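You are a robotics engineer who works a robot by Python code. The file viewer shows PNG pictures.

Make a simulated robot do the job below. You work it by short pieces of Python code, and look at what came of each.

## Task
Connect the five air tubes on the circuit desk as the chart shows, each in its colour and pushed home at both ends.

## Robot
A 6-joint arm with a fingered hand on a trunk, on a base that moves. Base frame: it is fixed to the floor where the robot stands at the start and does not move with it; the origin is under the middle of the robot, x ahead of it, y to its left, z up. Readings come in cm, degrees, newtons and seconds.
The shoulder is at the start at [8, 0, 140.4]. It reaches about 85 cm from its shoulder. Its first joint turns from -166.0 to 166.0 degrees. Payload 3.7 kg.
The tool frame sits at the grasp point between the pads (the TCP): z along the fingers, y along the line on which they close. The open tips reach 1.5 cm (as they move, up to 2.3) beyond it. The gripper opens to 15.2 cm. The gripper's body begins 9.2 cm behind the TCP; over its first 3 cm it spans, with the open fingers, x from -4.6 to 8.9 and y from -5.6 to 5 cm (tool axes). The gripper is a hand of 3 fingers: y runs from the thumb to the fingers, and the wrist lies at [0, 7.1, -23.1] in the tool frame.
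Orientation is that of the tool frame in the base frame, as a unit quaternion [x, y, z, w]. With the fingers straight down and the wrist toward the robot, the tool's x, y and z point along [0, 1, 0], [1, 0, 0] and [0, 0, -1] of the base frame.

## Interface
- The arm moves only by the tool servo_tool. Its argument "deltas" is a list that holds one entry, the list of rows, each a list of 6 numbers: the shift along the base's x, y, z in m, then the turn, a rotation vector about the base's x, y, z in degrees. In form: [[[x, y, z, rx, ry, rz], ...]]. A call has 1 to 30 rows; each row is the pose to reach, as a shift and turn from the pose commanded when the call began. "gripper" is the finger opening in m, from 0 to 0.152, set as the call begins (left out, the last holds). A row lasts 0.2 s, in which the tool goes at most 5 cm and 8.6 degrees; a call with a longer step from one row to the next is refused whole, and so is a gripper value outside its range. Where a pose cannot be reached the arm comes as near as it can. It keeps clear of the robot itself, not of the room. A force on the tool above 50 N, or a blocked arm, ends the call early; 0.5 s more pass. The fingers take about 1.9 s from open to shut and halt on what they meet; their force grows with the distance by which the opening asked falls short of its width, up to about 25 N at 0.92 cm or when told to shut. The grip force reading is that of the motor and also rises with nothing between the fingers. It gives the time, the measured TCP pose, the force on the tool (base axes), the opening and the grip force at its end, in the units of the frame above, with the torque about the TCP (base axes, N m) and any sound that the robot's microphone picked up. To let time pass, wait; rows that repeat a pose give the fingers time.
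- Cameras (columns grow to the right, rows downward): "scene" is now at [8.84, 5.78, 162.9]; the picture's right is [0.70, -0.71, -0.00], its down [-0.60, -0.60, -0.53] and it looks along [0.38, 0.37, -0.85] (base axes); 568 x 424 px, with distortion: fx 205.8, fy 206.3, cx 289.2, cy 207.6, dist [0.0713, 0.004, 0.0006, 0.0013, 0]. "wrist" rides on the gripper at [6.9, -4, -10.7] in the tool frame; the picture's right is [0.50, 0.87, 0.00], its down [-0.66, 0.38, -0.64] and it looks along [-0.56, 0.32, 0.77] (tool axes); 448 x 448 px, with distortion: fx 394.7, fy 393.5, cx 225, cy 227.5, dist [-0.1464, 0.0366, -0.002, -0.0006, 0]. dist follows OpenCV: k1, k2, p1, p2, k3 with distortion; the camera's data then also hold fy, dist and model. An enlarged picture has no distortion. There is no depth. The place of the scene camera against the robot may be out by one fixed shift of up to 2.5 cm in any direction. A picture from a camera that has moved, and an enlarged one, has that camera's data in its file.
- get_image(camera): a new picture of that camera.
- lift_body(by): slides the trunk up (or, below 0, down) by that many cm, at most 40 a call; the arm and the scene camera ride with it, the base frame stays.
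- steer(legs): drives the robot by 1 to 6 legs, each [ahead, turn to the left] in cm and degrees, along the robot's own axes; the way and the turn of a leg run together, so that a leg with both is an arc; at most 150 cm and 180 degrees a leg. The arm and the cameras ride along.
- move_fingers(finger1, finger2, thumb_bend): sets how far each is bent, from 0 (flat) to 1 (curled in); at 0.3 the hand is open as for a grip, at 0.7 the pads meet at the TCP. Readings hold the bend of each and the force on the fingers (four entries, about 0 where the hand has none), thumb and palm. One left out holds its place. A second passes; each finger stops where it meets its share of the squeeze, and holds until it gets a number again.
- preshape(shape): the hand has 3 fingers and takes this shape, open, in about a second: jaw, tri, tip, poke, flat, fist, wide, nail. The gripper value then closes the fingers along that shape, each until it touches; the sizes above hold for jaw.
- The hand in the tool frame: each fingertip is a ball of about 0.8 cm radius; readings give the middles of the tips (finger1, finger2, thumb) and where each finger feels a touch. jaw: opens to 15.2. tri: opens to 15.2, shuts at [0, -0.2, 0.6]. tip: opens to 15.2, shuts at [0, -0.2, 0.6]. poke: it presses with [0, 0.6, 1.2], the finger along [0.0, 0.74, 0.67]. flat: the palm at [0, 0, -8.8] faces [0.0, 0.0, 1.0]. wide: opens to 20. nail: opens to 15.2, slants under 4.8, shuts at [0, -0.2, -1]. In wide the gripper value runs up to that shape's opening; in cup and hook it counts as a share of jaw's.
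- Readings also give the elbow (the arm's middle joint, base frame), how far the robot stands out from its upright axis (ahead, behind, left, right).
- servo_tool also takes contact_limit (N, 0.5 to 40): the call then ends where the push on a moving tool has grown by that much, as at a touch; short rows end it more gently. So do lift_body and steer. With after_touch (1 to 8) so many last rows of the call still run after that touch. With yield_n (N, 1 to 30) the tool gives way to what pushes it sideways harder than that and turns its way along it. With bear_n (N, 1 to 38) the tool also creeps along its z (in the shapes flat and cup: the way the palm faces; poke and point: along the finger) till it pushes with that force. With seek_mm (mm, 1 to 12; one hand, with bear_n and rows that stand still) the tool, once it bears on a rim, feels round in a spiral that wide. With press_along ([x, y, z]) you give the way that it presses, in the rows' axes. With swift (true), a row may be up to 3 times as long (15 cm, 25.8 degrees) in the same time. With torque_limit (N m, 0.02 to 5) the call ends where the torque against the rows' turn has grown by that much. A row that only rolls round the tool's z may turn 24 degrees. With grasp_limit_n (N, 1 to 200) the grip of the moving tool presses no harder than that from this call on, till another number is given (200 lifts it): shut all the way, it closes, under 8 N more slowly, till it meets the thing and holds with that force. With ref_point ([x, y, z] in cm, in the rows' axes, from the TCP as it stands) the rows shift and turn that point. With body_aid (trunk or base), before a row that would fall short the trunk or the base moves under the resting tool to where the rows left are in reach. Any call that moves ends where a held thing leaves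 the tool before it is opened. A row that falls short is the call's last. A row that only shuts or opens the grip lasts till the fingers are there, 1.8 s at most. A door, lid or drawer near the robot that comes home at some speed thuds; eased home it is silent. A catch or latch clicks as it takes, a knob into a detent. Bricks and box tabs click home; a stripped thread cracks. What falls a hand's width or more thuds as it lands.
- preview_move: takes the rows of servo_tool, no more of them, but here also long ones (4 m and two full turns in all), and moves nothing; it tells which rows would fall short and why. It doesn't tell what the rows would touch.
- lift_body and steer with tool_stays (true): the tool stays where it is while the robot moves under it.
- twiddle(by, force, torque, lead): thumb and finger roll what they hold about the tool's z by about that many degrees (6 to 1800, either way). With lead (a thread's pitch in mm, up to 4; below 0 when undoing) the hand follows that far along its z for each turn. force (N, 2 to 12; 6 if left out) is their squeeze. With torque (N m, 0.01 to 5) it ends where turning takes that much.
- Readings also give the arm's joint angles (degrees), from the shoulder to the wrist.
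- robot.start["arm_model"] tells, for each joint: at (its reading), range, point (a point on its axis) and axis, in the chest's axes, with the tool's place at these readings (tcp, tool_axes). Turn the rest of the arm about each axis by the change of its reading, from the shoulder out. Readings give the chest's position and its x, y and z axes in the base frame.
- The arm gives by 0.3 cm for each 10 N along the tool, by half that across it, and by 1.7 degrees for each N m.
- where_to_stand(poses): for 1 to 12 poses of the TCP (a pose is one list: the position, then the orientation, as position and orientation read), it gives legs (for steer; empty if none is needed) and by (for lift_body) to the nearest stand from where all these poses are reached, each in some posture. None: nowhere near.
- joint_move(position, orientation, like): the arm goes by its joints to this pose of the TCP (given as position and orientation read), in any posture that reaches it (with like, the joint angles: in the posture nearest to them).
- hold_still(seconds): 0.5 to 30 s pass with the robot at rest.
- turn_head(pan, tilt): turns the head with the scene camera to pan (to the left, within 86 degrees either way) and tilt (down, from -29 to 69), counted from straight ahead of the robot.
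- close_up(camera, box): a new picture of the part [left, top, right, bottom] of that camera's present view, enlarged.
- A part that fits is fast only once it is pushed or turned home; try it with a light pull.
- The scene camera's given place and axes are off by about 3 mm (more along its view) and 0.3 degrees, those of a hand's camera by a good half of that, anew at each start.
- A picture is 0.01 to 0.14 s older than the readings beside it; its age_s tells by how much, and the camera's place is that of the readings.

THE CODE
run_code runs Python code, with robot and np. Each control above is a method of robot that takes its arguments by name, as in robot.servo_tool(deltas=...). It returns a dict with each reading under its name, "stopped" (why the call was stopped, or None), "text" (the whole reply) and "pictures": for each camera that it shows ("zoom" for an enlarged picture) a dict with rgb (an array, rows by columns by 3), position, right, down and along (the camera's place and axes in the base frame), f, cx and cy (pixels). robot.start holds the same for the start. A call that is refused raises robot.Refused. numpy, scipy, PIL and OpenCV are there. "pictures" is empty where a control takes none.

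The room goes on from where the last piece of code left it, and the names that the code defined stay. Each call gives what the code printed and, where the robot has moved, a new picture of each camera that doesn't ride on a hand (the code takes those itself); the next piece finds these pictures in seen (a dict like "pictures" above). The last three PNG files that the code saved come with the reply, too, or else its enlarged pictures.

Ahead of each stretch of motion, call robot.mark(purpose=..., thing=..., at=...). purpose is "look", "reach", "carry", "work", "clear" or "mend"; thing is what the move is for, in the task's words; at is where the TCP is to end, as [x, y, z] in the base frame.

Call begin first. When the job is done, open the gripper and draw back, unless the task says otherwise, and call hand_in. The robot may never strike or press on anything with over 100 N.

Request:
begin()

```text
The code runs in /workdir/runs/start0.
time: 0.0
position: [55.1, -10.49, 92.24]
orientation: [0.707, 0.707, 0.001, -0.001]
wrist_force: [0.0, 0.2, -0.9]
moment: [0.01, -0.02, 0.0]
finger_gap: 15.19
grasp_force: 0.1
shape: jaw
bend: [0.3, 0.3, 0.3]
finger forces: [0.1, 0.0, 0.0, 0.0, 0.0, 0.0]
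fingertips: [[7.32, 4.2, 0.63], [-7.3, 4.16, 0.58], [-0.01, -8.42, 0.59]]
joint angles: [11.1, 57.6, 0.0, 18.3, -7.8, -115.2, -11.8]
elbow: [38.0, -5.89, 125.14]
trunk travel left (down, up): [-76.5, 7.5]
robot x, y, heading: [-0.16, -0.03, 0.2]
stands out: [67.8, 26.8, 30.4, 30.4]
chest position: [0.05, -0.04, 140.45]
chest axes: [[1.0, 0.0, 0.0], [0.0, 1.0, 0.0], [0.0, 0.0, 1.0]]
head pan, tilt: [44.8, 58.0]
at 0 s; pictures: scene
```

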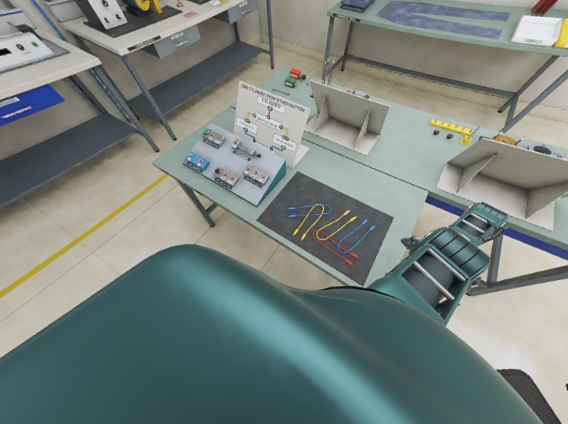

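```python
print(robot.start.keys())
for k,v in robot.start.items():
    if k not in('pictures',): print(k, v)
p=robot.start['pictures']['scene']
print({k:v for k,v in p.items() if k!='rgb'})
a=robot.close_up(camera='scene',box=[225,70,320,170])
b=robot.close_up(camera='scene',box=[175,115,295,210])
c=robot.close_up(camera='scene',box=[255,165,400,290])
```

```text
dict_keys(['stopped', 'text', 'time', 'position', 'orientation', 'wrist_force', 'moment', 'finger_gap', 'grasp_force', 'shape', 'bend', 'finger forces', 'fingertips', 'joint angles', 'elbow', 'trunk travel left (down, up)', 'robot x, y, heading', 'stands out', 'chest position', 'chest axes', 'head pan, tilt', 'pictures', 'arm_model'])
stopped None
text time: 0.0
position: [55.1, -10.49, 92.24]
orientation: [0.707, 0.707, 0.001, -0.001]
wrist_force: [0.0, 0.2, -0.9]
moment: [0.01, -0.02, 0.0]
finger_gap: 15.19
grasp_force: 0.1
shape: jaw
bend: [0.3, 0.3, 0.3]
finger forces: [0.1, 0.0, 0.0, 0.0, 0.0, 0.0]
fingertips: [[7.32, 4.2, 0.63], [-7.3, 4.16, 0.58], [-0.01, -8.42, 0.59]]
joint angles: [11.1, 57.6, 0.0, 18.3, -7.8, -115.2, -11.8]
elbow: [38.0, -5.89, 125.14]
trunk travel left (down, up): [-76.5, 7.5]
robot x, y, heading: [-0.16, -0.03, 0.2]
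stands out: [67.8, 26.8, 30.4, 30.4]
chest position: [0.05, -0.04, 140.45]
chest axes: [[1.0, 0.0, 0.0], [0.0, 1.0, 0.0], [0.0, 0.0, 1.0]]
head pan, tilt: [44.8, 58.0]
time 0.0
position [55.1, -10.49, 92.24]
orientation [0.707, 0.707, 0.001, -0.001]
wrist_force [0.0, 0.2, -0.9]
moment [0.01, -0.02, 0.0]
finger_gap 15.19
grasp_force 0.1
shape jaw
bend [0.3, 0.3, 0.3]
finger forces [0.1, 0.0, 0.0, 0.0, 0.0, 0.0]
fingertips [[7.32, 4.2, 0.63], [-7.3, 4.16, 0.58], [-0.01, -8.42, 0.59]]
joint angles [11.1, 57.6, 0.0, 18.3, -7.8, -115.2, -11.8]
elbow [38.0, -5.89, 125.14]
trunk travel left (down, up) [-76.5, 7.5]
robot x, y, heading [-0.16, -0.03, 0.2]
stands out [67.8, 26.8, 30.4, 30.4]
chest position [0.05, -0.04, 140.45]
chest axes [[1.0, 0.0, 0.0], [0.0, 1.0, 0.0], [0.0, 0.0, 1.0]]
head pan, tilt [44.8, 58.0]
arm_model {'at': [11.05, 57.61, 0.0, 18.3, -7.82, -115.17, -11.85], 'range': [[-164.0, 164.0], [-66.0, 124.0], [0.0, 0.0], [2.0, 147.0], [-164.0, 164.0], [-115.0, 55.0], [-172.0, 172.0]], 'point': [[7.99, 0.01, 9.83], [7.99, 0.0, 0.01], [16.48, -1.65, -5.48], [38.12, -5.88, -15.32], [45.25, -7.27, -20.76], [62.19, -10.58, -25.09], [57.7, -10.58, -30.45]], 'axis': [[0.0, 0.0, -1.0], [-0.1917, -0.9815, 0.0], [0.0, 0.0, 0.0], [-0.1917, -0.9815, 0.0], [0.9519, -0.1859, -0.2436], [-0.1574, -0.9787, 0.132], [-0.6427, 0.0, -0.7661]], 'slides': [False, False, False, False, False, False, False], 'tcp': [55.13, -10.58, -48.15], 'tool_axes': [[0.0001, 1.0, 0.0], [1.0, -0.0001, 0.0001], [0.0001, 0.0, -1.0]]}
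{'position': array([  8.84,   5.78, 162.9 ]), 'right': array([ 7.040e-01, -7.102e-01, -1.000e-04]), 'down': array([-0.6022, -0.597 , -0.5301]), 'along': array([ 0.3764,  0.3732, -0.848 ]), 'f': 205.8, 'cx': 289.2, 'cy': 207.6, 'fy': 206.3, 'dist': array([0.0713, 0.004 , 0.0006, 0.0013, 0.    ]), 'model': 'radial', 'age_s': 0.051}
at 0 s; pictures: 002_zoom.png, 003_zoom.png, 004_zoom.png
```

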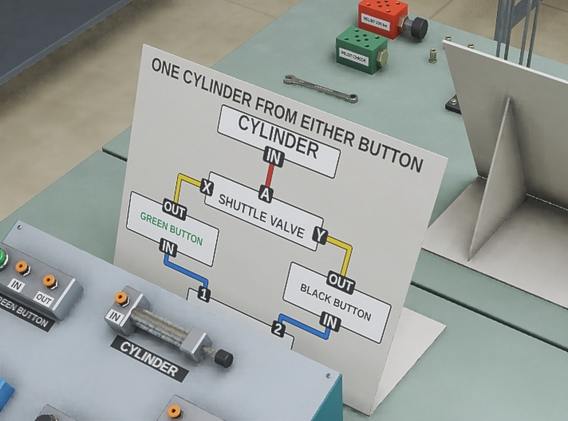

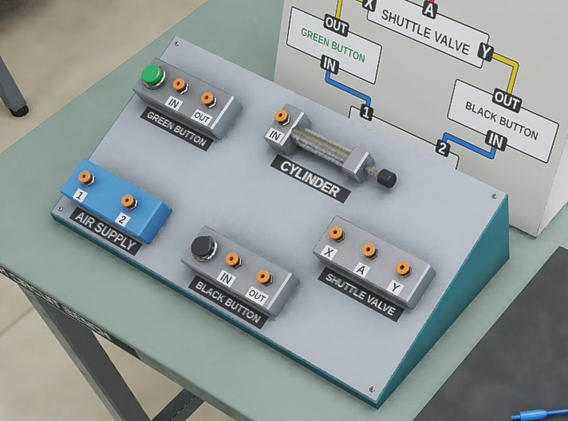

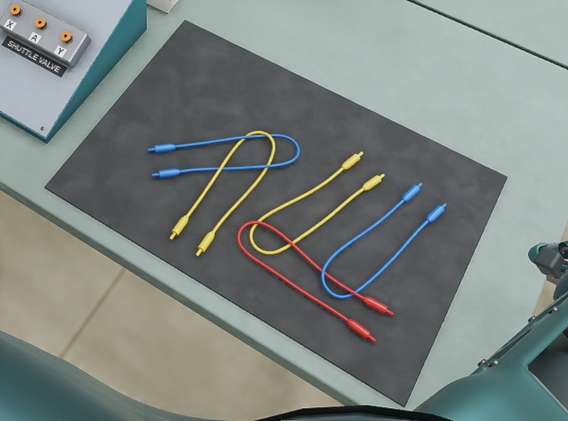

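```python
from PIL import Image
import cv2, pickle
def zoom(cam,box,name=None):
    r=robot.close_up(camera=cam,box=box)
    p=r['pictures']['zoom']
    if name: Image.fromarray(p['rgb']).save(name)
    return p
z1=zoom('scene',[275,190,335,245])
z2=zoom('scene',[315,200,385,270])
z3=zoom('scene',[180,145,245,195])
print({k:v for k,v in z1.items() if k!='rgb'})
print(z1['rgb'].shape)
```

```text
{'position': array([  8.84,   5.78, 162.9 ]), 'right': array([ 7.040e-01, -7.102e-01, -1.000e-04]), 'down': array([-0.6022, -0.597 , -0.5301]), 'along': array([ 0.3764,  0.3732, -0.848 ]), 'f': 1583.4, 'cx': 163.1, 'cy': 135.2, 'age_s': 0.051}
(421, 568, 3)
at 0 s; pictures: 005_zoom.png, 006_zoom.png, 007_zoom.png
```

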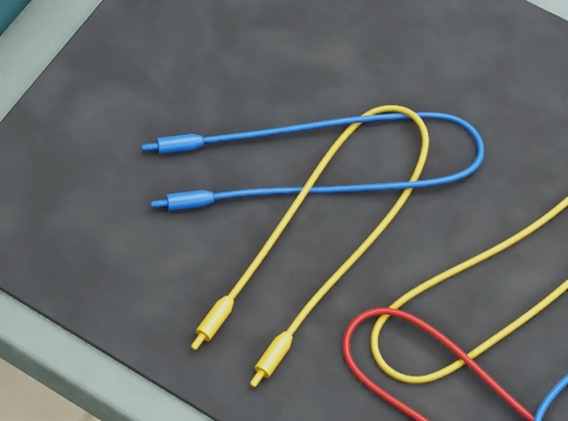

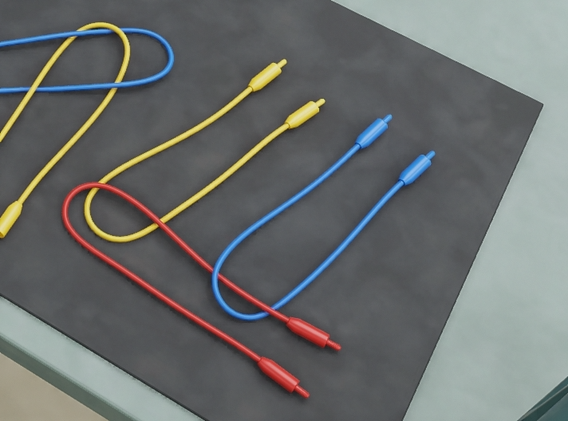

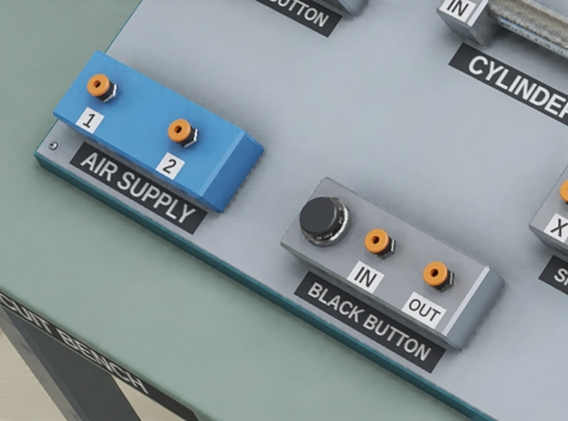

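```python
w0=robot.get_image(camera='wrist')['pictures']['wrist']
print({k:v for k,v in w0.items() if k!='rgb'})
Image.fromarray(w0['rgb']).resize((896,896),Image.LANCZOS).save('w0.png')
s0=robot.get_image(camera='scene')['pictures']['scene']
Image.fromarray(s0['rgb']).resize((1136,848),Image.LANCZOS).save('s0.png')
```

```text
{'position': array([ 51.16,  -3.62, 102.93]), 'right': array([ 0.8662,  0.4998, -0.0011]), 'down': array([ 0.3831, -0.6625,  0.6437]), 'along': array([ 0.3211, -0.5579, -0.7652]), 'f': 394.7, 'cx': 225.0, 'cy': 227.5, 'fy': 393.5, 'dist': array([-0.1464,  0.0366, -0.002 , -0.0006,  0.    ]), 'model': 'radial', 'age_s': 0.045}
at 0 s; pictures: w0.png, s0.png
```

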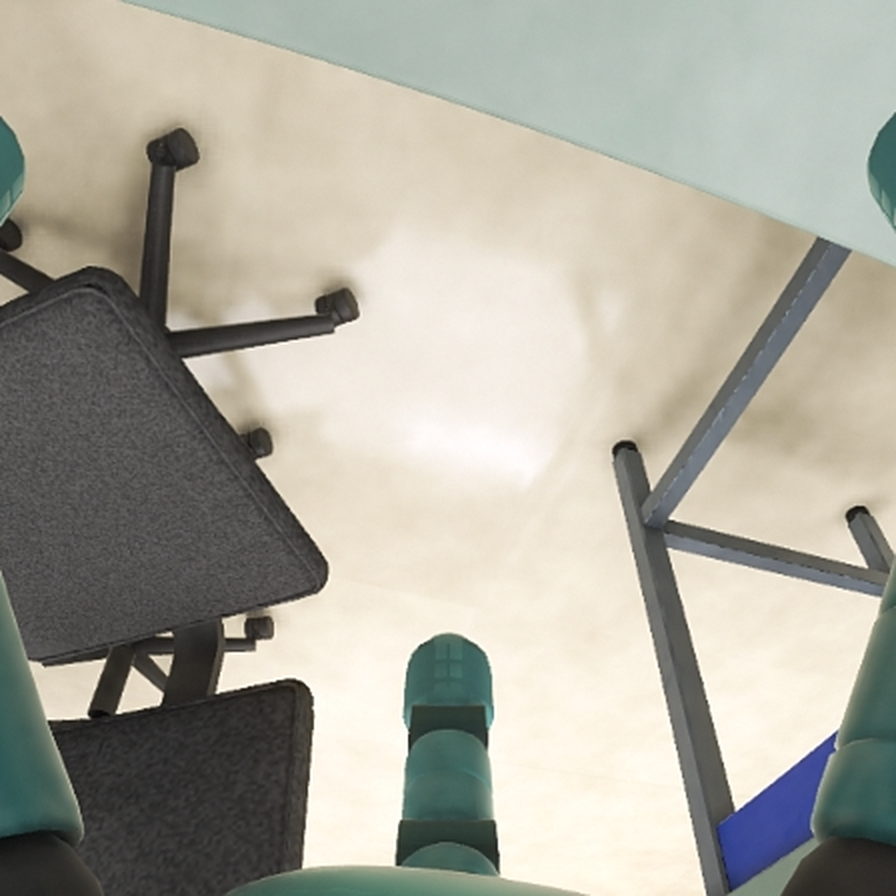

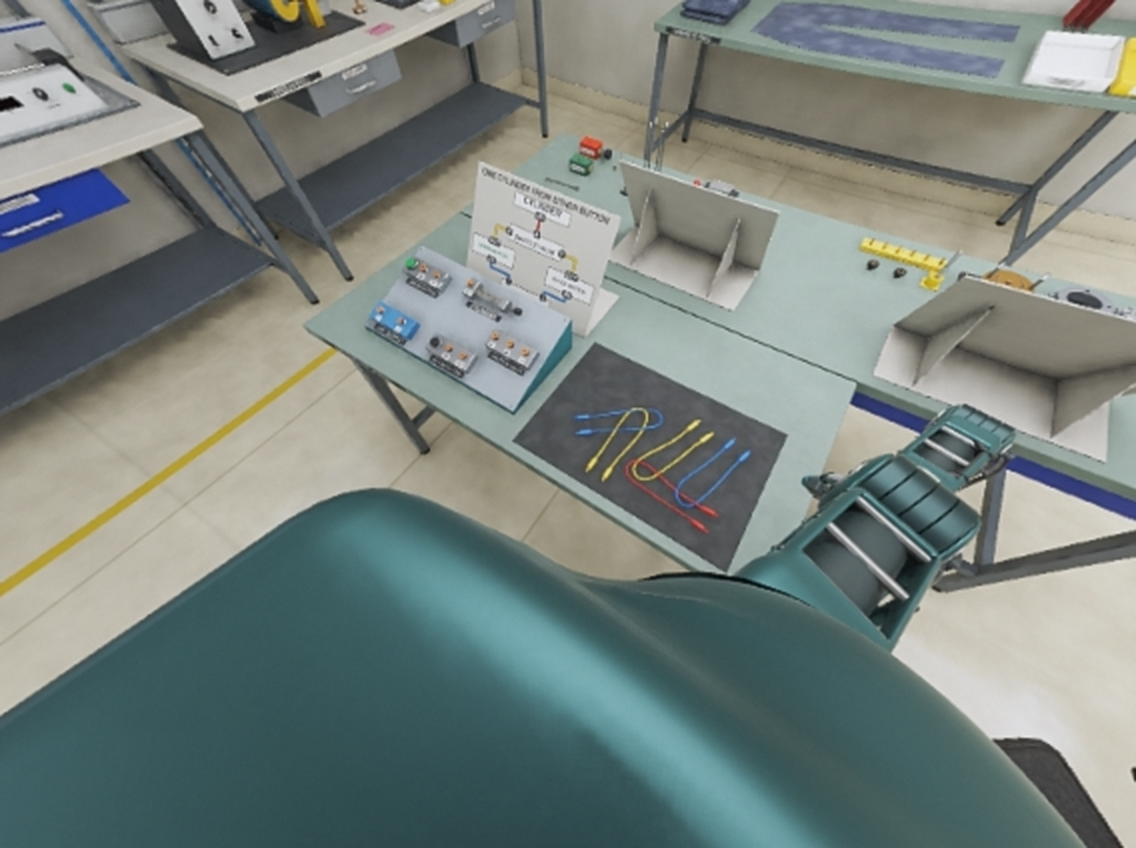

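```python
np.set_printoptions(precision=3,suppress=True,linewidth=160)
from scipy.spatial.transform import Rotation as Rot
def K_of(p):
    return np.array([[p['f'],0,p['cx']],[0,p.get('fy',p['f']),p['cy']],[0,0,1.]])
def D_of(p): return np.array(p.get('dist',np.zeros(5)),float)
def Rc(p): return np.array([p['right'],p['down'],p['along']],float).T
def ray(p,uv):
    n=cv2.undistortPointsIter(np.array([[uv]],float),K_of(p),D_of(p),None,None,(3,50,1e-9))[0,0]
    d=Rc(p)@np.array([n[0],n[1],1]); return np.array(p['position'],float),d/np.linalg.norm(d)
def proj(p,X):
    X=np.atleast_2d(np.array(X,float)); Xc=(X-p['position'])@Rc(p)
    return cv2.projectPoints(Xc,np.zeros(3),np.zeros(3),K_of(p),D_of(p))[0][:,0]
def onz(p,uv,z):
    o,d=ray(p,uv); return o+d*(z-o[2])/d[2]
def onplane(p,uv,P,n):
    o,d=ray(p,uv); return o+d*np.dot(np.array(P)-o,n)/np.dot(d,n)
def tri(obs):
    A=np.zeros((3,3));b=np.zeros(3)
    for p,uv in obs:
        o,d=ray(p,uv);M=np.eye(3)-np.outer(d,d);A+=M;b+=M@o
    X=np.linalg.solve(A,b)
    return X,[float(np.linalg.norm(np.cross(X-ray(p,uv)[0],ray(p,uv)[1]))) for p,uv in obs]
for z in (70,75,80,85,90):
    print(z,[onz(w0,u,z) for u in [(60,0),(447,131)]],[onz(s0,u,z) for u in [(427.5,191),(403,240)]])
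for z in (75,):
  for nm,u in dict(tabFL=(152,163),matFL=(257,220),matBL=(297,171),matBR=(393,217),matFR=(364,285),deskFR=(257,206),deskFL=(183,164)).items(): print(nm,onz(s0,u,z))
print('foot',onz(s0,(212,226),0))
e=zoom('scene',[380,170,450,260])
e2=zoom('scene',[140,130,240,240])
```

```text
70 [array([ 42.51 , -14.122,  70.   ]), array([77.218, -6.764, 70.   ])] [array([110.317,   0.963,  70.   ]), array([75.216, -4.347, 70.   ])]
75 [array([ 43.823, -12.528,  75.   ]), array([73.262, -6.287, 75.   ])] [array([104.856,   1.223,  75.   ]), array([71.643, -3.802, 75.   ])]
80 [array([ 45.137, -10.933,  80.   ]), array([69.305, -5.81 , 80.   ])] [array([99.394,  1.482, 80.   ]), array([68.071, -3.257, 80.   ])]
85 [array([46.45 , -9.338, 85.   ]), array([65.348, -5.332, 85.   ])] [array([93.932,  1.741, 85.   ]), array([64.499, -2.712, 85.   ])]
90 [array([47.764, -7.744, 90.   ]), array([61.392, -4.855, 90.   ])] [array([88.471,  2.   , 90.   ]), array([60.926, -2.167, 90.   ])]
tabFL [ 14.505 120.043  75.   ]
matFL [31.848 50.575 75.   ]
matBL [68.237 58.47  75.   ]
matBR [79.201  5.311 75.   ]
matFR [43.027 -2.563 75.   ]
deskFR [37.073 56.698 75.   ]
deskFL [ 26.095 107.791  75.   ]
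foot [ 20.047 112.199   0.   ]
at 0 s; pictures: 010_zoom.png, 011_zoom.png
```

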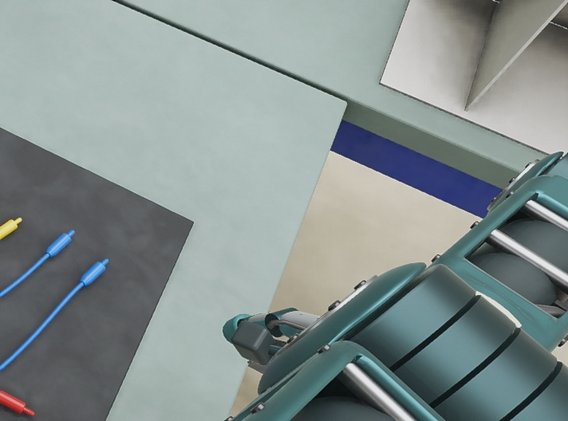

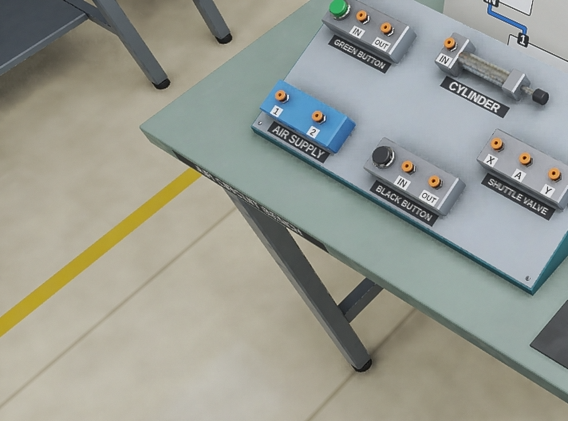

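```python
def zoom2(cam,box,name,scale=2):
    p=robot.close_up(camera=cam,box=box)['pictures']['zoom']
    im=Image.fromarray(p['rgb']); im.resize((im.width*scale,im.height*scale),Image.LANCZOS).save(name)
    return p
d0=zoom2('scene',[175,115,295,210],'d0.png')
m0=zoom2('scene',[280,195,385,275],'m0.png')
c0=zoom2('scene',[300,197,340,227],'c0.png')
```

```text
at 0 s; pictures: d0.png, m0.png, c0.png
```

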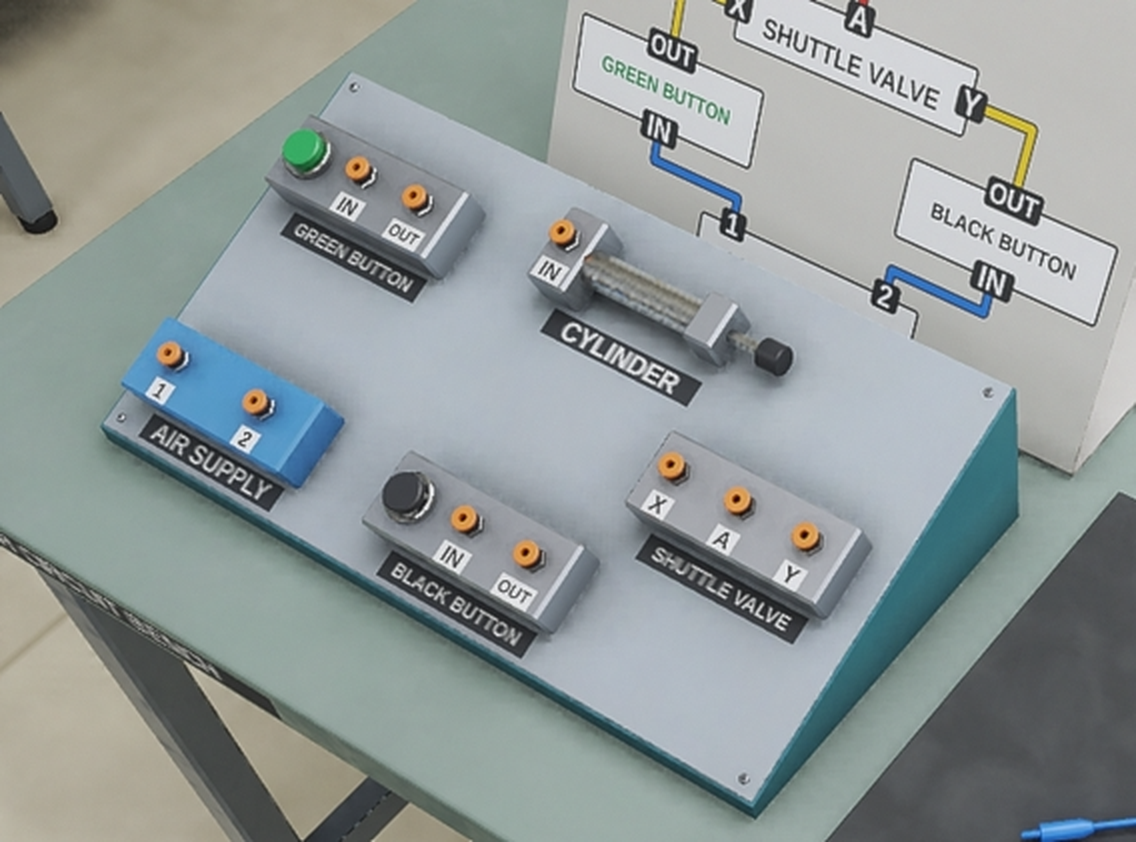

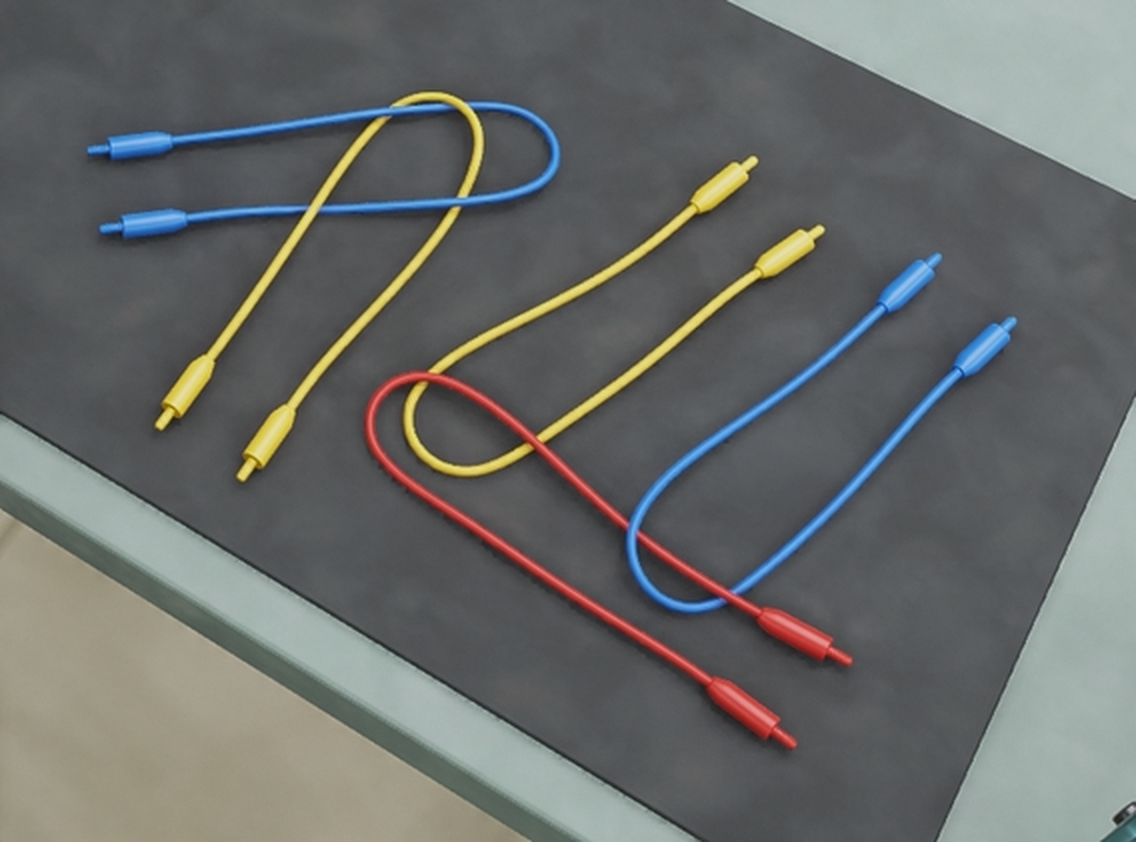

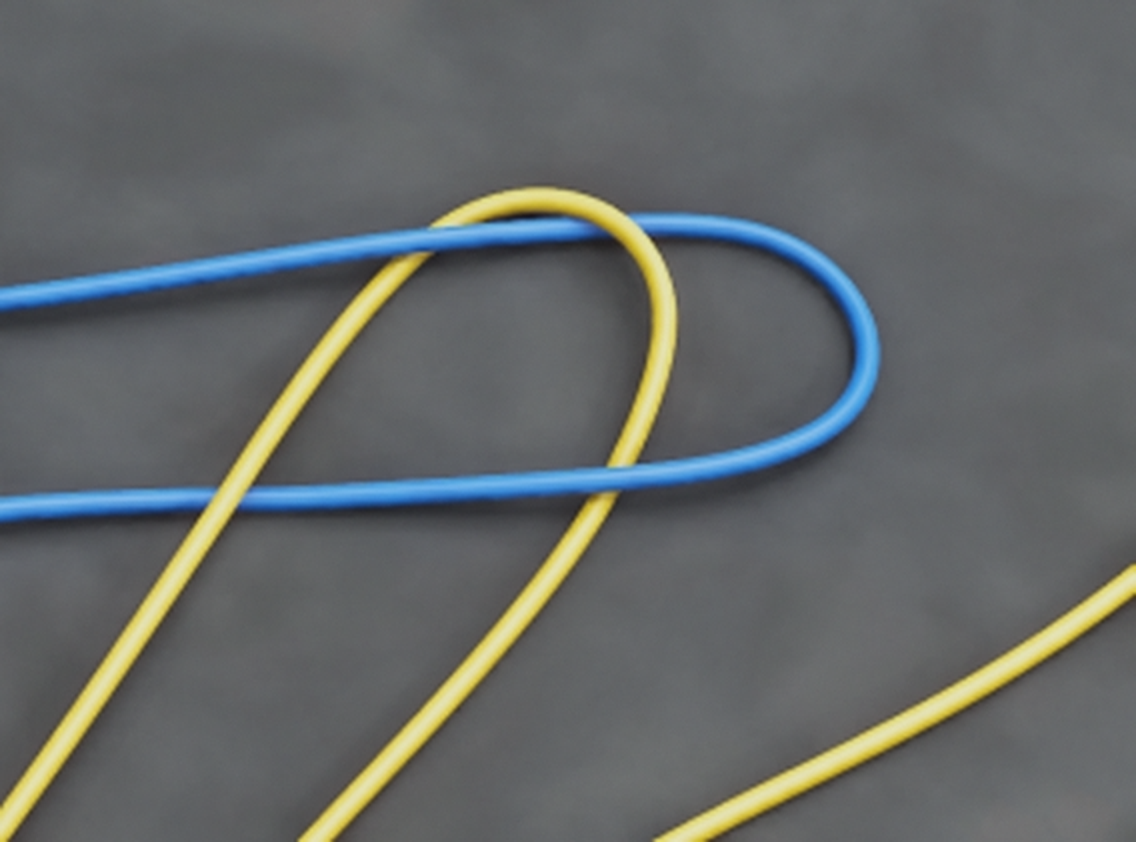

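```python
ZT=77.5
h=lambda u:((u[0]+.5)/2-.5,(u[1]+.5)/2-.5)
FRb=onz(d0,h((757,817)),ZT); BRb=onz(d0,h((1019,516)),ZT); FLb=onz(d0,h((105,437)),ZT)
print(FRb,BRb,FLb,np.linalg.norm(BRb-FRb),np.linalg.norm(FLb-FRb))
U=(BRb-FRb)/np.linalg.norm(BRb-FRb);V=(FLb-FRb)/np.linalg.norm(FLb-FRb);print(U,V,U@V)
BRt=onplane(d0,h((1017,389)),FRb,V);FRt=onplane(d0,h((755,800)),FRb,V);print(BRt,FRt)
S=(BRt-FRt)/np.linalg.norm(BRt-FRt);print('slope',np.degrees(np.arcsin(S[2])),np.linalg.norm(BRt-FRt))
N=np.cross(S,V);N/=np.linalg.norm(N);print(N)
print('BLt',onplane(d0,h((352,72)),FRt,N),'FLt',onplane(d0,h((102,427)),FRt,N))
pp=dict(gIN=(357,167),gOUT=(413,196),cIN=(561,231),s1=(169,353),s2=(255,401),bIN=(463,518),bOUT=(526,552),X=(671,464),A=(736,499),Y=(804,535),gB=(305,148),bB=(402,490))
ports={k:onplane(d0,h(u),FRt+4.2*N,N) for k,u in pp.items()}
for k,P in ports.items(): print(k,P,(P-FRt)@V,(P-FRt)@S)
tubes=dict(
 b1=[(88,150),(110,148),(172,141),(300,124),(400,110),(500,106),(545,125),(557,160),(535,188),(460,202),(320,209),(188,217),(124,226),(100,229)],
 y1=[(160,429),(172,408),(211,357),(280,262),(340,170),(400,103),(435,96),(470,115),(479,160),(455,215),(400,285),(291,408),(252,460),(241,480)],
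 y2=[(757,158),(741,169),(696,207),(620,265),(520,320),(440,368),(410,410),(425,455),(470,472),(530,447),(650,360),(759,271),(806,239),(823,229)],
 b2=[(940,255),(926,269),(883,307),(820,365),(720,435),(660,485),(632,540),(650,592),(695,607),(740,590),(850,490),(959,373),(1003,331),(1015,319)],
 r=[(852,661),(826,648),(760,612),(640,535),(540,445),(470,390),(420,376),(378,395),(374,440),(410,485),(560,583),(711,683),(772,727),(796,746)])
for k,t in tubes.items():
    P=np.array([onz(m0,h(u),ZT+0.7) for u in t]);L=np.linalg.norm(np.diff(P,axis=0),axis=1)
    print(k,L.sum(),L[:2],L[-2:],P[1],P[-2],np.degrees(np.arctan2(*(P[0]-P[2])[1::-1])),np.degrees(np.arctan2(*(P[-1]-P[-3])[1::-1])))
```

```text
[35.847 54.753 77.5  ] [61.05  59.907 77.5  ] [ 25.458 105.027  77.5  ] 25.72424208465454 51.33699751611601
[0.98 0.2  0.  ] [-0.202  0.979  0.   ] -0.002052700717197379
[61.154 59.982 87.941] [35.996 54.783 79.015]
slope 19.160201147640088 27.196694400900004
[-0.321 -0.066  0.945]
BLt [ 50.931 109.906  87.973] FLt [ 25.486 104.258  78.918]
gIN [45.06  99.716 89.705] 42.16916236848439 20.483292992317104
gOUT [45.919 95.213 89.681] 37.58542564125697 20.409162898140984
cIN [49.827 85.828 90.351] 27.60302067979229 22.450117959175742
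s1 [ 30.225 100.02   84.679] 45.46828116640683 5.167807770258903
s2 [31.657 93.043 84.675] 38.34605693841136 5.157570193571482
bIN [34.872 77.166 84.653] 22.14719578378526 5.089960489487602
bOUT [35.845 72.691 84.67 ] 17.567400568596064 5.140044372748651
X [44.279 69.831 87.338] 13.060322944318141 13.271047711630802
A [45.149 65.38  87.321] 8.5250122495668 13.2191956866344
Y [46.059 60.871 87.314] 3.9249495857245575 13.196083614929917
gB [ 43.903 103.567  89.583] 46.174583364051706 20.108951088891146
bB [33.718 81.383 84.557] 26.509927511514277 4.796693592469307
b1 44.84608236538407 [1.006 2.852] [2.895 1.079] [45.685 42.754 78.2  ] [43.231 39.434 78.2  ] 141.92084956291936 143.64970737621493
y1 45.14825083811462 [1.098 2.942] [2.94  1.021] [38.359 31.761 78.2  ] [39.002 27.734 78.2  ] -168.7434316383887 -169.35505044613697
y2 45.488339669845914 [1.001 3.05 ] [2.837 0.983] [64.99  21.691 78.2  ] [64.059 17.479 78.2  ] -5.865397494685794 -11.533248497654952
b2 45.041477489128575 [1.032 2.924] [3.061 0.869] [66.524 12.845 78.2  ] [66.285  8.76  78.2  ] -4.516514939279721 -4.083637864701708
r 45.25777685807178 [1.081 2.822] [2.759 1.104] [49.176  5.993 78.2  ] [45.053  5.644 78.2  ] -76.41384771641815 -85.54135000975631
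at 0 s; pictures: none, as the robot has not moved
```

```python
AM=robot.start['arm_model']
IDX=[0,1,3,4,5,6]
Q0=np.array(AM['at'])[IDX]; LIM=np.array(AM['range'])[IDX]
AX=np.array(AM['axis'])[IDX]; AX/=np.linalg.norm(AX,axis=1)[:,None]; PT=np.array(AM['point'])[IDX]
R0=np.array(AM['tool_axes']).T; u_,_,v_=np.linalg.svd(R0); R0=u_@v_; P0=np.array(AM['tcp'])
def rot(a,deg):
    a=np.array(a,float);a=a/np.linalg.norm(a);t=np.radians(deg)
    Kx=np.array([[0,-a[2],a[1]],[a[2],0,-a[0]],[-a[1],a[0],0]])
    return np.eye(3)+np.sin(t)*Kx+(1-np.cos(t))*Kx@Kx
def fk(q,full=False):
    R=np.eye(3);t=np.zeros(3);pts=[];axs=[]
    for i in range(6):
        pts.append(R@PT[i]+t);axs.append(R@AX[i])
        Ri=rot(AX[i],q[i]-Q0[i]); t=R@(PT[i]-Ri@PT[i])+t; R=R@Ri
    if full: return R@P0+t,R@R0,np.array(pts),np.array(axs)
    return R@P0+t,R@R0
WT=R0.T@(PT[4]-P0); FT=R0.T@AX[5]; print('wrist in tool',WT,'flange',FT)
p_,R_,pts_,axs_=fk(np.zeros(6),True); print(p_,R_,pts_,axs_,sep='\n')
ZP,ZA,ZR=pts_,axs_,R_
# analytic IK in chest frame
L1v=ZP[2]-ZP[1];L2v=ZP[4]-ZP[2];L1=np.linalg.norm(L1v);L2=np.linalg.norm(L2v)
a1=np.degrees(np.arctan2(L1v[0],-L1v[2]));a2=np.degrees(np.arctan2(L2v[0],-L2v[2]));print(L1,L2,a1,a2)
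def wrap(a): return (a+180)%360-180
def ik(p,R,lim=True):
    W=p+R@WT-ZP[1]; r=np.hypot(W[0],W[1]); d=np.linalg.norm(W)
    if d>L1+L2-1e-6 or d<abs(L1-L2): return []
    q1=-np.degrees(np.arctan2(W[1],W[0]))
    e=np.degrees(np.arccos((d*d-L1*L1-L2*L2)/(2*L1*L2)))
    b=np.degrees(np.arctan2(r,-W[2])); g=np.degrees(np.arctan2(L2*np.sin(np.radians(e)),L1+L2*np.cos(np.radians(e))))
    q2=b-g-a1; q3=e+a1-a2
    R3=rot(ZA[0],q1)@rot(ZA[1],q2)@rot(ZA[2],q3)
    M=R3.T@R@ZR.T
    B=np.array([np.cross(ZA[4],ZA[3]),ZA[4],ZA[3]]).T  # ZYZ basis
    Mb=B.T@M@B; sg=np.sign(ZA[5]@ZA[3])
    al,be,ga=Rot.from_matrix(Mb).as_euler('ZYZ',degrees=True)
    out=[]
    for s in ((al,be,ga),(al+180,-be,ga+180)):
        q=np.array([q1,q2,q3,wrap(s[0]),s[1],wrap(sg*s[2])])
        if not lim or (np.all(q>=LIM[:,0]-.3) and np.all(q<=LIM[:,1]+.3)): out.append(q)
    return out
print(ik(P0,R0,False),Q0)
for i in range(3):
    q=np.random.uniform(LIM[:,0]*.8+10,LIM[:,1]*.8);q[1]=abs(q[1]);print(q,ik(*fk(q),lim=False))
zw=zoom2('wrist',[165,300,285,448],'f2.png')
```

```text
wrist in tool [  0.001   7.062 -23.059] flange [-0.    -0.643  0.766]
[ 17.397   0.006 -82.494]
[[ 0.     0.766  0.643]
 [ 1.    -0.    -0.   ]
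 [ 0.     0.643 -0.766]]
[[  7.99    0.01    9.83 ]
 [  7.992   0.      0.01 ]
 [ 11.491   0.005 -34.124]
 [  7.984   0.007 -42.494]
 [  7.985   0.005 -60.29 ]
 [  7.99    0.006 -67.282]]
[[ 0.  0. -1.]
 [-0. -1.  0.]
 [-0. -1.  0.]
 [-0.  0. -1.]
 [ 0. -1.  0.]
 [-0. -0. -1.]]
34.31326565630266 26.399048112885435 5.853618355072735 -7.6317407301125035
[array([ 11.046,  57.575,  18.378, 172.18 , 115.214, 168.149]), array([  11.046,   57.575,   18.378,   -7.82 , -115.214,  -11.851])] [  11.05   57.61   18.3    -7.82 -115.17  -11.85]
[-62.945  89.686  27.147  44.091  43.635  86.207] [array([-62.944,  89.725,  27.058,  44.047,  43.681,  86.262]), array([ -62.944,   89.725,   27.058, -135.953,  -43.681,  -93.738])]
[128.216  86.805  22.261 -89.404 -67.888  76.428] [array([ 128.221,   86.806,   22.245,   90.599,   67.872, -103.555]), array([128.221,  86.806,  22.245, -89.401, -67.872,  76.445])]
[-53.902  76.369  57.646  39.112   6.471  86.457] [array([-53.903,  76.383,  57.619,  38.99 ,   6.493,  86.578]), array([ -53.903,   76.383,   57.619, -141.01 ,   -6.493,  -93.422])]
at 0 s; pictures: f2.png
```

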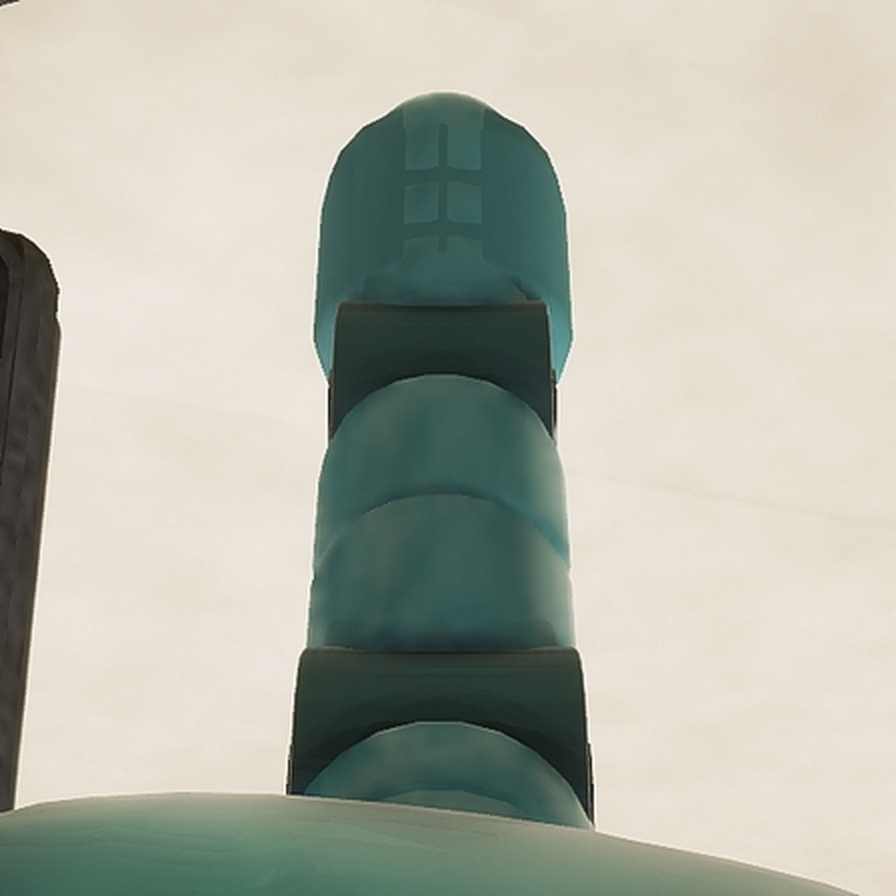

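```python
def pose(r): return np.array(r['position'],float),Rot.from_quat(r['orientation']).as_matrix()
p,R=pose(robot.start)
tip=p+R@np.array(robot.start['fingertips'][1]);print(zw['f'],proj(zw,tip)*2,np.linalg.norm(tip-zw['position']),'px/cm (2x)',2*zw['f']/((tip-zw['position'])@zw['along']))
print('finger1 in scene zoom',proj(e,p+R@np.array(robot.start['fingertips'][0])),e['f'])
Z=np.array([0,0,1.])
def unit(v): v=np.array(v,float);return v/np.linalg.norm(v)
AZ={'f1':30,'f2':150,'th':-90}
def frame(zdir,updir,top):
    # tool frame with z=zdir and the finger 'top' on the side updir
    z=unit(zdir);e1=unit(updir-np.dot(updir,z)*z);e2=np.cross(z,e1)
    return np.array([e1,e2,z]).T@rot([0,0,1],-AZ[top])
def pickR(a,th,top):
    a=unit(a);t=np.radians(th);return frame(-Z*np.cos(t)+a*np.sin(t),Z,top)
def tab(u,v,z): return np.array([*(FRb[:2]+u*U[:2]+v*V[:2]),z])
def toch(p,R,ch):
    c,hd=ch;Rb=rot(Z,hd);return Rb.T@(p-c),Rb.T@R
def margin(q): return min(np.min(q-LIM[:,0]),np.min(LIM[:,1]-q))
plugs={}
for k,t in tubes.items():
    P=np.array([onz(m0,h(u),ZT+0.7) for u in t])
    plugs[k+'a']=(P[1]*.45+P[2]*.55,unit(P[0]-P[2]));plugs[k+'b']=(P[-2]*.45+P[-3]*.55,unit(P[-1]-P[-3]))
for ch in [(tab(-36,-3,125),11.6),(tab(-36,-3,115),11.6)]:
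  print(ch)
  for k,(P,a) in plugs.items():
    print(k,{top:[tuple(np.round(q).astype(int).tolist()) for q in ik(*toch(P,pickR(a,45,top),ch))] for top in AZ})
```

```text
1101.6 [[440.936 192.127]] 19.845158480579993 px/cm (2x) 115.0795025871655
finger1 in scene zoom [[244.842 340.989]] 983.4
(array([  1.184,  44.602, 125.   ]), 11.6)
b1a {'f1': [(20, 49, 30, -21, -113, -107)], 'f2': [(33, 34, 60, 39, -101, 156)], 'th': []}
b1b {'f1': [], 'f2': [(37, 33, 62, 39, -106, 152)], 'th': []}
y1a {'f1': [(19, 24, 77, -41, -106, -162)], 'f2': [], 'th': []}
y1b {'f1': [(24, 27, 72, -40, -101, -164)], 'f2': [], 'th': []}
y2a {'f1': [(48, 37, 55, 40, -92, 17)], 'f2': [(34, 26, 74, -28, -71, -60)], 'th': [(45, 18, 71, -98, 28, -83), (45, 18, 71, 82, -28, 97)]}
y2b {'f1': [(51, 38, 52, 40, -89, 18)], 'f2': [(37, 28, 70, -29, -71, -57)], 'th': [(48, 19, 69, -97, 25, -84), (48, 19, 69, 83, -25, 96)]}
b2a {'f1': [], 'f2': [(43, 38, 53, -25, -58, -66)], 'th': [(54, 34, 43, -81, 38, -105), (54, 34, 43, 99, -38, 75)]}
b2b {'f1': [], 'f2': [(47, 44, 41, 157, 51, 112), (47, 44, 41, -23, -51, -68)], 'th': []}
ra {'f1': [(53, 19, 85, 17, -68, 80)], 'f2': [(41, 35, 58, -39, -104, -5)], 'th': [(39, 17, 73, 96, 49, 86), (39, 17, 73, -84, -49, -94)]}
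rb {'f1': [(53, 15, 91, 12, -68, 89)], 'f2': [(43, 33, 62, -38, -109, 0)], 'th': [(39, 15, 75, -84, -58, -93)]}
(array([  1.184,  44.602, 115.   ]), 11.6)
b1a {'f1': [], 'f2': [], 'th': []}
b1b {'f1': [], 'f2': [], 'th': []}
y1a {'f1': [], 'f2': [], 'th': []}
y1b {'f1': [], 'f2': [], 'th': []}
y2a {'f1': [(48, 38, 74, 42, -107, 31)], 'f2': [(34, 30, 90, -26, -89, -69)], 'th': [(45, 18, 92, -130, 37, -47), (45, 18, 92, 50, -37, 133)]}
y2b {'f1': [(51, 39, 72, 41, -105, 32)], 'f2': [(37, 32, 86, -28, -88, -67)], 'th': [(48, 20, 90, -132, 35, -44), (48, 20, 90, 48, -35, 136)]}
b2a {'f1': [(54, 56, 38, 40, -98, 13)], 'f2': [(43, 39, 72, -21, -77, -75)], 'th': [(54, 31, 71, -112, 41, -65), (54, 31, 71, 68, -41, 115)]}
b2b {'f1': [], 'f2': [(47, 43, 64, -19, -72, -78)], 'th': [(58, 37, 60, -105, 44, -74), (58, 37, 60, 75, -44, 106)]}
ra {'f1': [(53, 24, 100, 16, -87, 86)], 'f2': [], 'th': [(39, 17, 94, 113, 55, 60), (39, 17, 94, -67, -55, -120)]}
rb {'f1': [(53, 21, 105, 11, -88, 93)], 'f2': [], 'th': [(39, 16, 95, -72, -63, -117)]}
at 0 s; pictures: none, as the robot has not moved
```

```python
def insR(axis,roll,phi,top):
    # plug along 'axis'; roll = compass direction (table frame) of the top finger about it
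    axis=unit(axis);e1=unit(U-np.dot(U,axis)*axis);e=rot(-axis,roll)@e1
    f=np.radians(phi);return frame(axis*np.cos(f)-e*np.sin(f),e,top)
def score(q): return min(q[2]-20,q[4]+115,164-abs(q[3]),172-abs(q[5]),-q[4]-10)
def best(p,R,ch):
    s=[(score(q),q) for q in ik(*toch(p,R,ch))]
    return max(s,key=lambda t:t[0]) if s else (-99,None)
for u0,v0 in [(-36,-3),(-36,2),(-33,0),(-33,-5),(-40,0)]:
  for hz in (125,130,135):
    ch=(tab(u0,v0,hz),11.6)
    a_=[max((round(best(P,pickR(a,45,top),ch)[0]),top) for top in AZ) for k,(P,a) in plugs.items()]
    b_=[sum(best(P+2*N,insR(-N,r,20,'f1'),ch)[0]>5 for r in range(0,360,15)) for k,P in ports.items() if k[1:]!='B']
    print(u0,v0,hz,' '.join(f'{s}{t}' for s,t in a_),b_)
print('chart',[( (P-FRb)@U,(P-FRb)@V) for P in [onz(d0,h((1073,473)),ZT)]])
print('chair',onz(w0,(160,290),47),onz(w0,(50,135),47),onz(w0,(152,343),60),onz(w0,(140,447),85))
```

```text
-36 -3 125 14f2 9f2 9f1 8f1 44f2 44f2 33f2 21f2 47f1 48th [np.int64(9), np.int64(11), np.int64(13), np.int64(11), np.int64(11), np.int64(8), np.int64(9), np.int64(9), np.int64(10), np.int64(8)]
-36 -3 130 24f2 19f2 17f1 15f1 42f2 38f2 13f2 -99th 48f1 48f1 [np.int64(9), np.int64(10), np.int64(13), np.int64(11), np.int64(13), np.int64(11), np.int64(11), np.int64(11), np.int64(10), np.int64(10)]
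-36 -3 135 -99th -99th 26f1 21f1 25f2 17f2 -99th -99th 37f1 36f1 [np.int64(7), np.int64(10), np.int64(14), np.int64(10), np.int64(13), np.int64(12), np.int64(11), np.int64(12), np.int64(12), np.int64(12)]
-36 2 125 16f2 12f2 7f1 6f1 43f2 38f2 6f2 -99th 50f1 50f1 [np.int64(11), np.int64(11), np.int64(12), np.int64(12), np.int64(11), np.int64(9), np.int64(9), np.int64(10), np.int64(9), np.int64(10)]
-36 2 130 -99th -99th 14f1 14f1 29f2 21f2 -99th -99th 41f1 45f1 [np.int64(10), np.int64(13), np.int64(13), np.int64(13), np.int64(12), np.int64(11), np.int64(10), np.int64(10), np.int64(11), np.int64(10)]
-36 2 135 -99th -99th 19f1 -5f1 -99th -99th -99th -99th 23f1 32f1 [np.int64(9), np.int64(12), np.int64(15), np.int64(12), np.int64(15), np.int64(11), np.int64(11), np.int64(13), np.int64(12), np.int64(12)]
-33 0 125 10f2 5f2 5f1 3f1 45f2 46f2 32f2 18f2 46f1 46f1 [np.int64(13), np.int64(12), np.int64(11), np.int64(13), np.int64(10), np.int64(9), np.int64(9), np.int64(9), np.int64(8), np.int64(9)]
-33 0 130 20f2 15f2 12f1 10f1 44f2 39f2 12f2 -99th 49f1 49f1 [np.int64(11), np.int64(12), np.int64(12), np.int64(13), np.int64(12), np.int64(10), np.int64(10), np.int64(10), np.int64(10), np.int64(10)]
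-33 0 135 -99th -99th 20f1 18f1 28f2 20f2 -99th -99th 38f1 37f1 [np.int64(10), np.int64(13), np.int64(15), np.int64(12), np.int64(14), np.int64(11), np.int64(12), np.int64(11), np.int64(11), np.int64(12)]
-33 -5 125 9f2 5f2 6f1 5f1 40f2 40f2 48f2 39f2 43f1 48th [np.int64(10), np.int64(12), np.int64(11), np.int64(12), np.int64(11), np.int64(10), np.int64(9), np.int64(8), np.int64(9), np.int64(8)]
-33 -5 130 18f2 13f2 14f1 13f1 49f2 49f2 34f2 24f2 52f1 50f1 [np.int64(9), np.int64(11), np.int64(14), np.int64(10), np.int64(13), np.int64(10), np.int64(10), np.int64(10), np.int64(11), np.int64(10)]
-33 -5 135 23f2 24f2 23f1 20f1 40f2 36f2 12f2 -99th 41f1 40f1 [np.int64(8), np.int64(10), np.int64(13), np.int64(9), np.int64(14), np.int64(11), np.int64(12), np.int64(12), np.int64(11), np.int64(11)]
-40 0 125 7f2 14f2 13f1 12f1 35f2 29f2 -99th -99th 51f1 52f1 [np.int64(8), np.int64(12), np.int64(13), np.int64(13), np.int64(11), np.int64(10), np.int64(9), np.int64(10), np.int64(9), np.int64(10)]
-40 0 130 -99th -99th 22f1 13f1 17f2 4f2 -99th -99th 38f1 42f1 [np.int64(8), np.int64(10), np.int64(13), np.int64(11), np.int64(14), np.int64(11), np.int64(10), np.int64(11), np.int64(11), np.int64(11)]
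-40 0 135 -99th -99th -99th -99th -99th -99th -99th -99th 19f1 29f1 [np.int64(7), np.int64(9), np.int64(14), np.int64(9), np.int64(14), np.int64(13), np.int64(12), np.int64(14), np.int64(12), np.int64(12)]
chart [(np.float64(30.440391690414295), np.float64(-0.9161616013836483))]
chair [ 71.331 -66.746  47.   ] [ 40.837 -41.656  47.   ] [ 71.609 -67.412  60.   ] [ 67.501 -53.206  85.   ]
at 0 s; pictures: none, as the robot has not moved
```

```python
cur=robot.start; CMD=None; LOG=[]
def chest(r=None):
    r=r or cur
    return np.array(r['chest position'],float),r['robot x, y, heading'][2]
def qnow(): return np.array(cur['joint angles'])[IDX]
def fkw(q,ch=None):
    c,hd=ch or chest();Rb=rot(Z,hd);p,R=fk(q);return c+Rb@p,Rb@R
def rv(R): return np.degrees(Rot.from_matrix(R).as_rotvec())
def ang(Ra,Rb): return np.linalg.norm(rv(Ra@Rb.T))
def show(r):
    print('t',r['time'],'stop',r['stopped'],'p',r['position'],'F',r['wrist_force'],'M',r['moment'],'gap',r['finger_gap'],'grip',r['grasp_force'],'q',r['joint angles'])
    print('   tips',r['fingertips'],'ff',r['finger forces'],'bend',r['bend'],'chest',r['chest position'])
    known=('time','position','orientation','wrist_force','moment','finger_gap','grasp_force','shape','bend','finger forces','fingertips','joint angles','elbow','trunk travel','robot x','stands out','chest ','head pan')
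    for l in r['text'].split('\n'):
        if not l.startswith(known): print('   >>',l)
def upd(r,quiet=False):
    global cur
    cur=r;LOG.append({k:v for k,v in r.items() if k!='pictures'})
    if not quiet: show(r)
    return r
def rows_of(poses):
    p0,R0_=CMD if CMD is not None else pose(cur)
    return [[*((p-p0)/100).tolist(),*rv(R@R0_.T).tolist()] for p,R in poses]
def run(poses,quiet=False,**kw):
    global CMD
    for i in range(0,len(poses),30):
        part=poses[i:i+30]
        r=upd(robot.servo_tool(deltas=[rows_of(part)],**kw),quiet)
        kw.pop('gripper',None)
        if r['stopped'] or 'bear_n' in kw or 'yield_n' in kw:
            CMD=None
            if r['stopped']: break
        else: CMD=part[-1]
    return r
def retime(dense,vmax=4.0,wmax=7.0,ease=3):
    # dense poses -> rows with eased start and end
    d=[0]+[max(np.linalg.norm(b[0]-a[0])/vmax,ang(a[1],b[1])/wmax) for a,b in zip(dense,dense[1:])]
    s=np.cumsum(d);n=max(1,int(np.ceil(s[-1]+min(ease,2*s[-1]))))
    w=np.array([min(1,(i+.7)/(ease+.7),(n-i-.3)/(ease+.7)) for i in range(n)]) if ease else np.ones(n)
    while (w/w.sum()*s[-1]).max()>1.05:
        n+=1;w=np.array([min(1,(i+.7)/(ease+.7),(n-i-.3)/(ease+.7)) for i in range(n)])
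    out=[]
    for t in np.cumsum(w)/w.sum()*s[-1]:
        j=min(max(np.searchsorted(s,t),1),len(s)-1);f=(t-s[j-1])/max(s[j]-s[j-1],1e-9);a,b=dense[j-1],dense[j]
        out.append((a[0]+f*(b[0]-a[0]),Rot.from_rotvec(f*Rot.from_matrix(b[1]@a[1].T).as_rotvec()).as_matrix()@a[1]))
    return out
def here(): return CMD if CMD is not None else pose(cur)
def line(a,b,n=40):
    r=Rot.from_matrix(b[1]@a[1].T).as_rotvec()
    return [(a[0]+f*(b[0]-a[0]),Rot.from_rotvec(f*r).as_matrix()@a[1]) for f in np.linspace(0,1,n)]
def track(poses,q=None,ch=None):
    q=qnow() if q is None else q;ch=ch or chest();out=[]
    for p,R in poses:
        s=ik(*toch(p,R,ch),lim=False)
        if not s: out.append(np.full(6,np.nan));continue
        s=[np.r_[x[:3],q[3:]+wrap(x[3:]-q[3:])] for x in s]
        q=min(s,key=lambda x:np.abs(x-q).sum());out.append(q)
    return np.array(out)
def report(poses,q=None,ch=None):
    Q=track(poses,q,ch);print(len(poses),'rows; qmin',np.round(Q.min(0)),'qmax',np.round(Q.max(0)),'end',np.round(Q[-1]),'maxstep',np.round(np.abs(np.diff(Q,axis=0)).max(),1) if len(Q)>1 else 0);return Q
HD=11.6
Rt=rot(Z,-HD+0.2)@pickR(plugs['b2a'][1],45,'f2')
pt=np.array([44,-29,104.])
path=retime(line(here(),(pt,Rt)));Q=report(path);print(np.round(Q))
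print(robot.preview_move(deltas=[rows_of(path)])['text'])
```

```text
12 rows; qmin [  11.   10.   32.  -36. -131.  -80.] qmax [ 39.  52. 123.  -9. -99. -14.] end [ 39.  10. 123. -24. -99. -80.] maxstep 14.5
[[  11.   52.   32.   -9. -122.  -14.]
 [  12.   46.   45.  -13. -127.  -18.]
 [  13.   40.   60.  -19. -130.  -26.]
 [  14.   34.   74.  -26. -131.  -35.]
 [  16.   29.   86.  -31. -130.  -45.]
 [  18.   25.   96.  -35. -126.  -53.]
 [  21.   21.  104.  -36. -121.  -60.]
 [  25.   17.  111.  -35. -116.  -66.]
 [  30.   14.  117.  -31. -109.  -72.]
 [  34.   12.  120.  -28. -104.  -76.]
 [  37.   11.  122.  -25. -100.  -78.]
 [  39.   10.  123.  -24.  -99.  -80.]]
would fall short: row 1, 2, 3, 4, 5, 6, 7, 8, 9, 10, 11, 12 (row 1: joint 5 at its end (1 is at the shoulder); short by 0.5 cm and 1.0 degrees; another posture of the arm reaches the last pose; with body_aid the robot looks for a place from which the rows are in reach)
fingertips at the last pose, as now bent (base frame): [[43.6, -21.4, 100.6], [50.1, -30.9, 109.6], [39.6, -35.4, 100.6]]
at 0 s; pictures: scene
```

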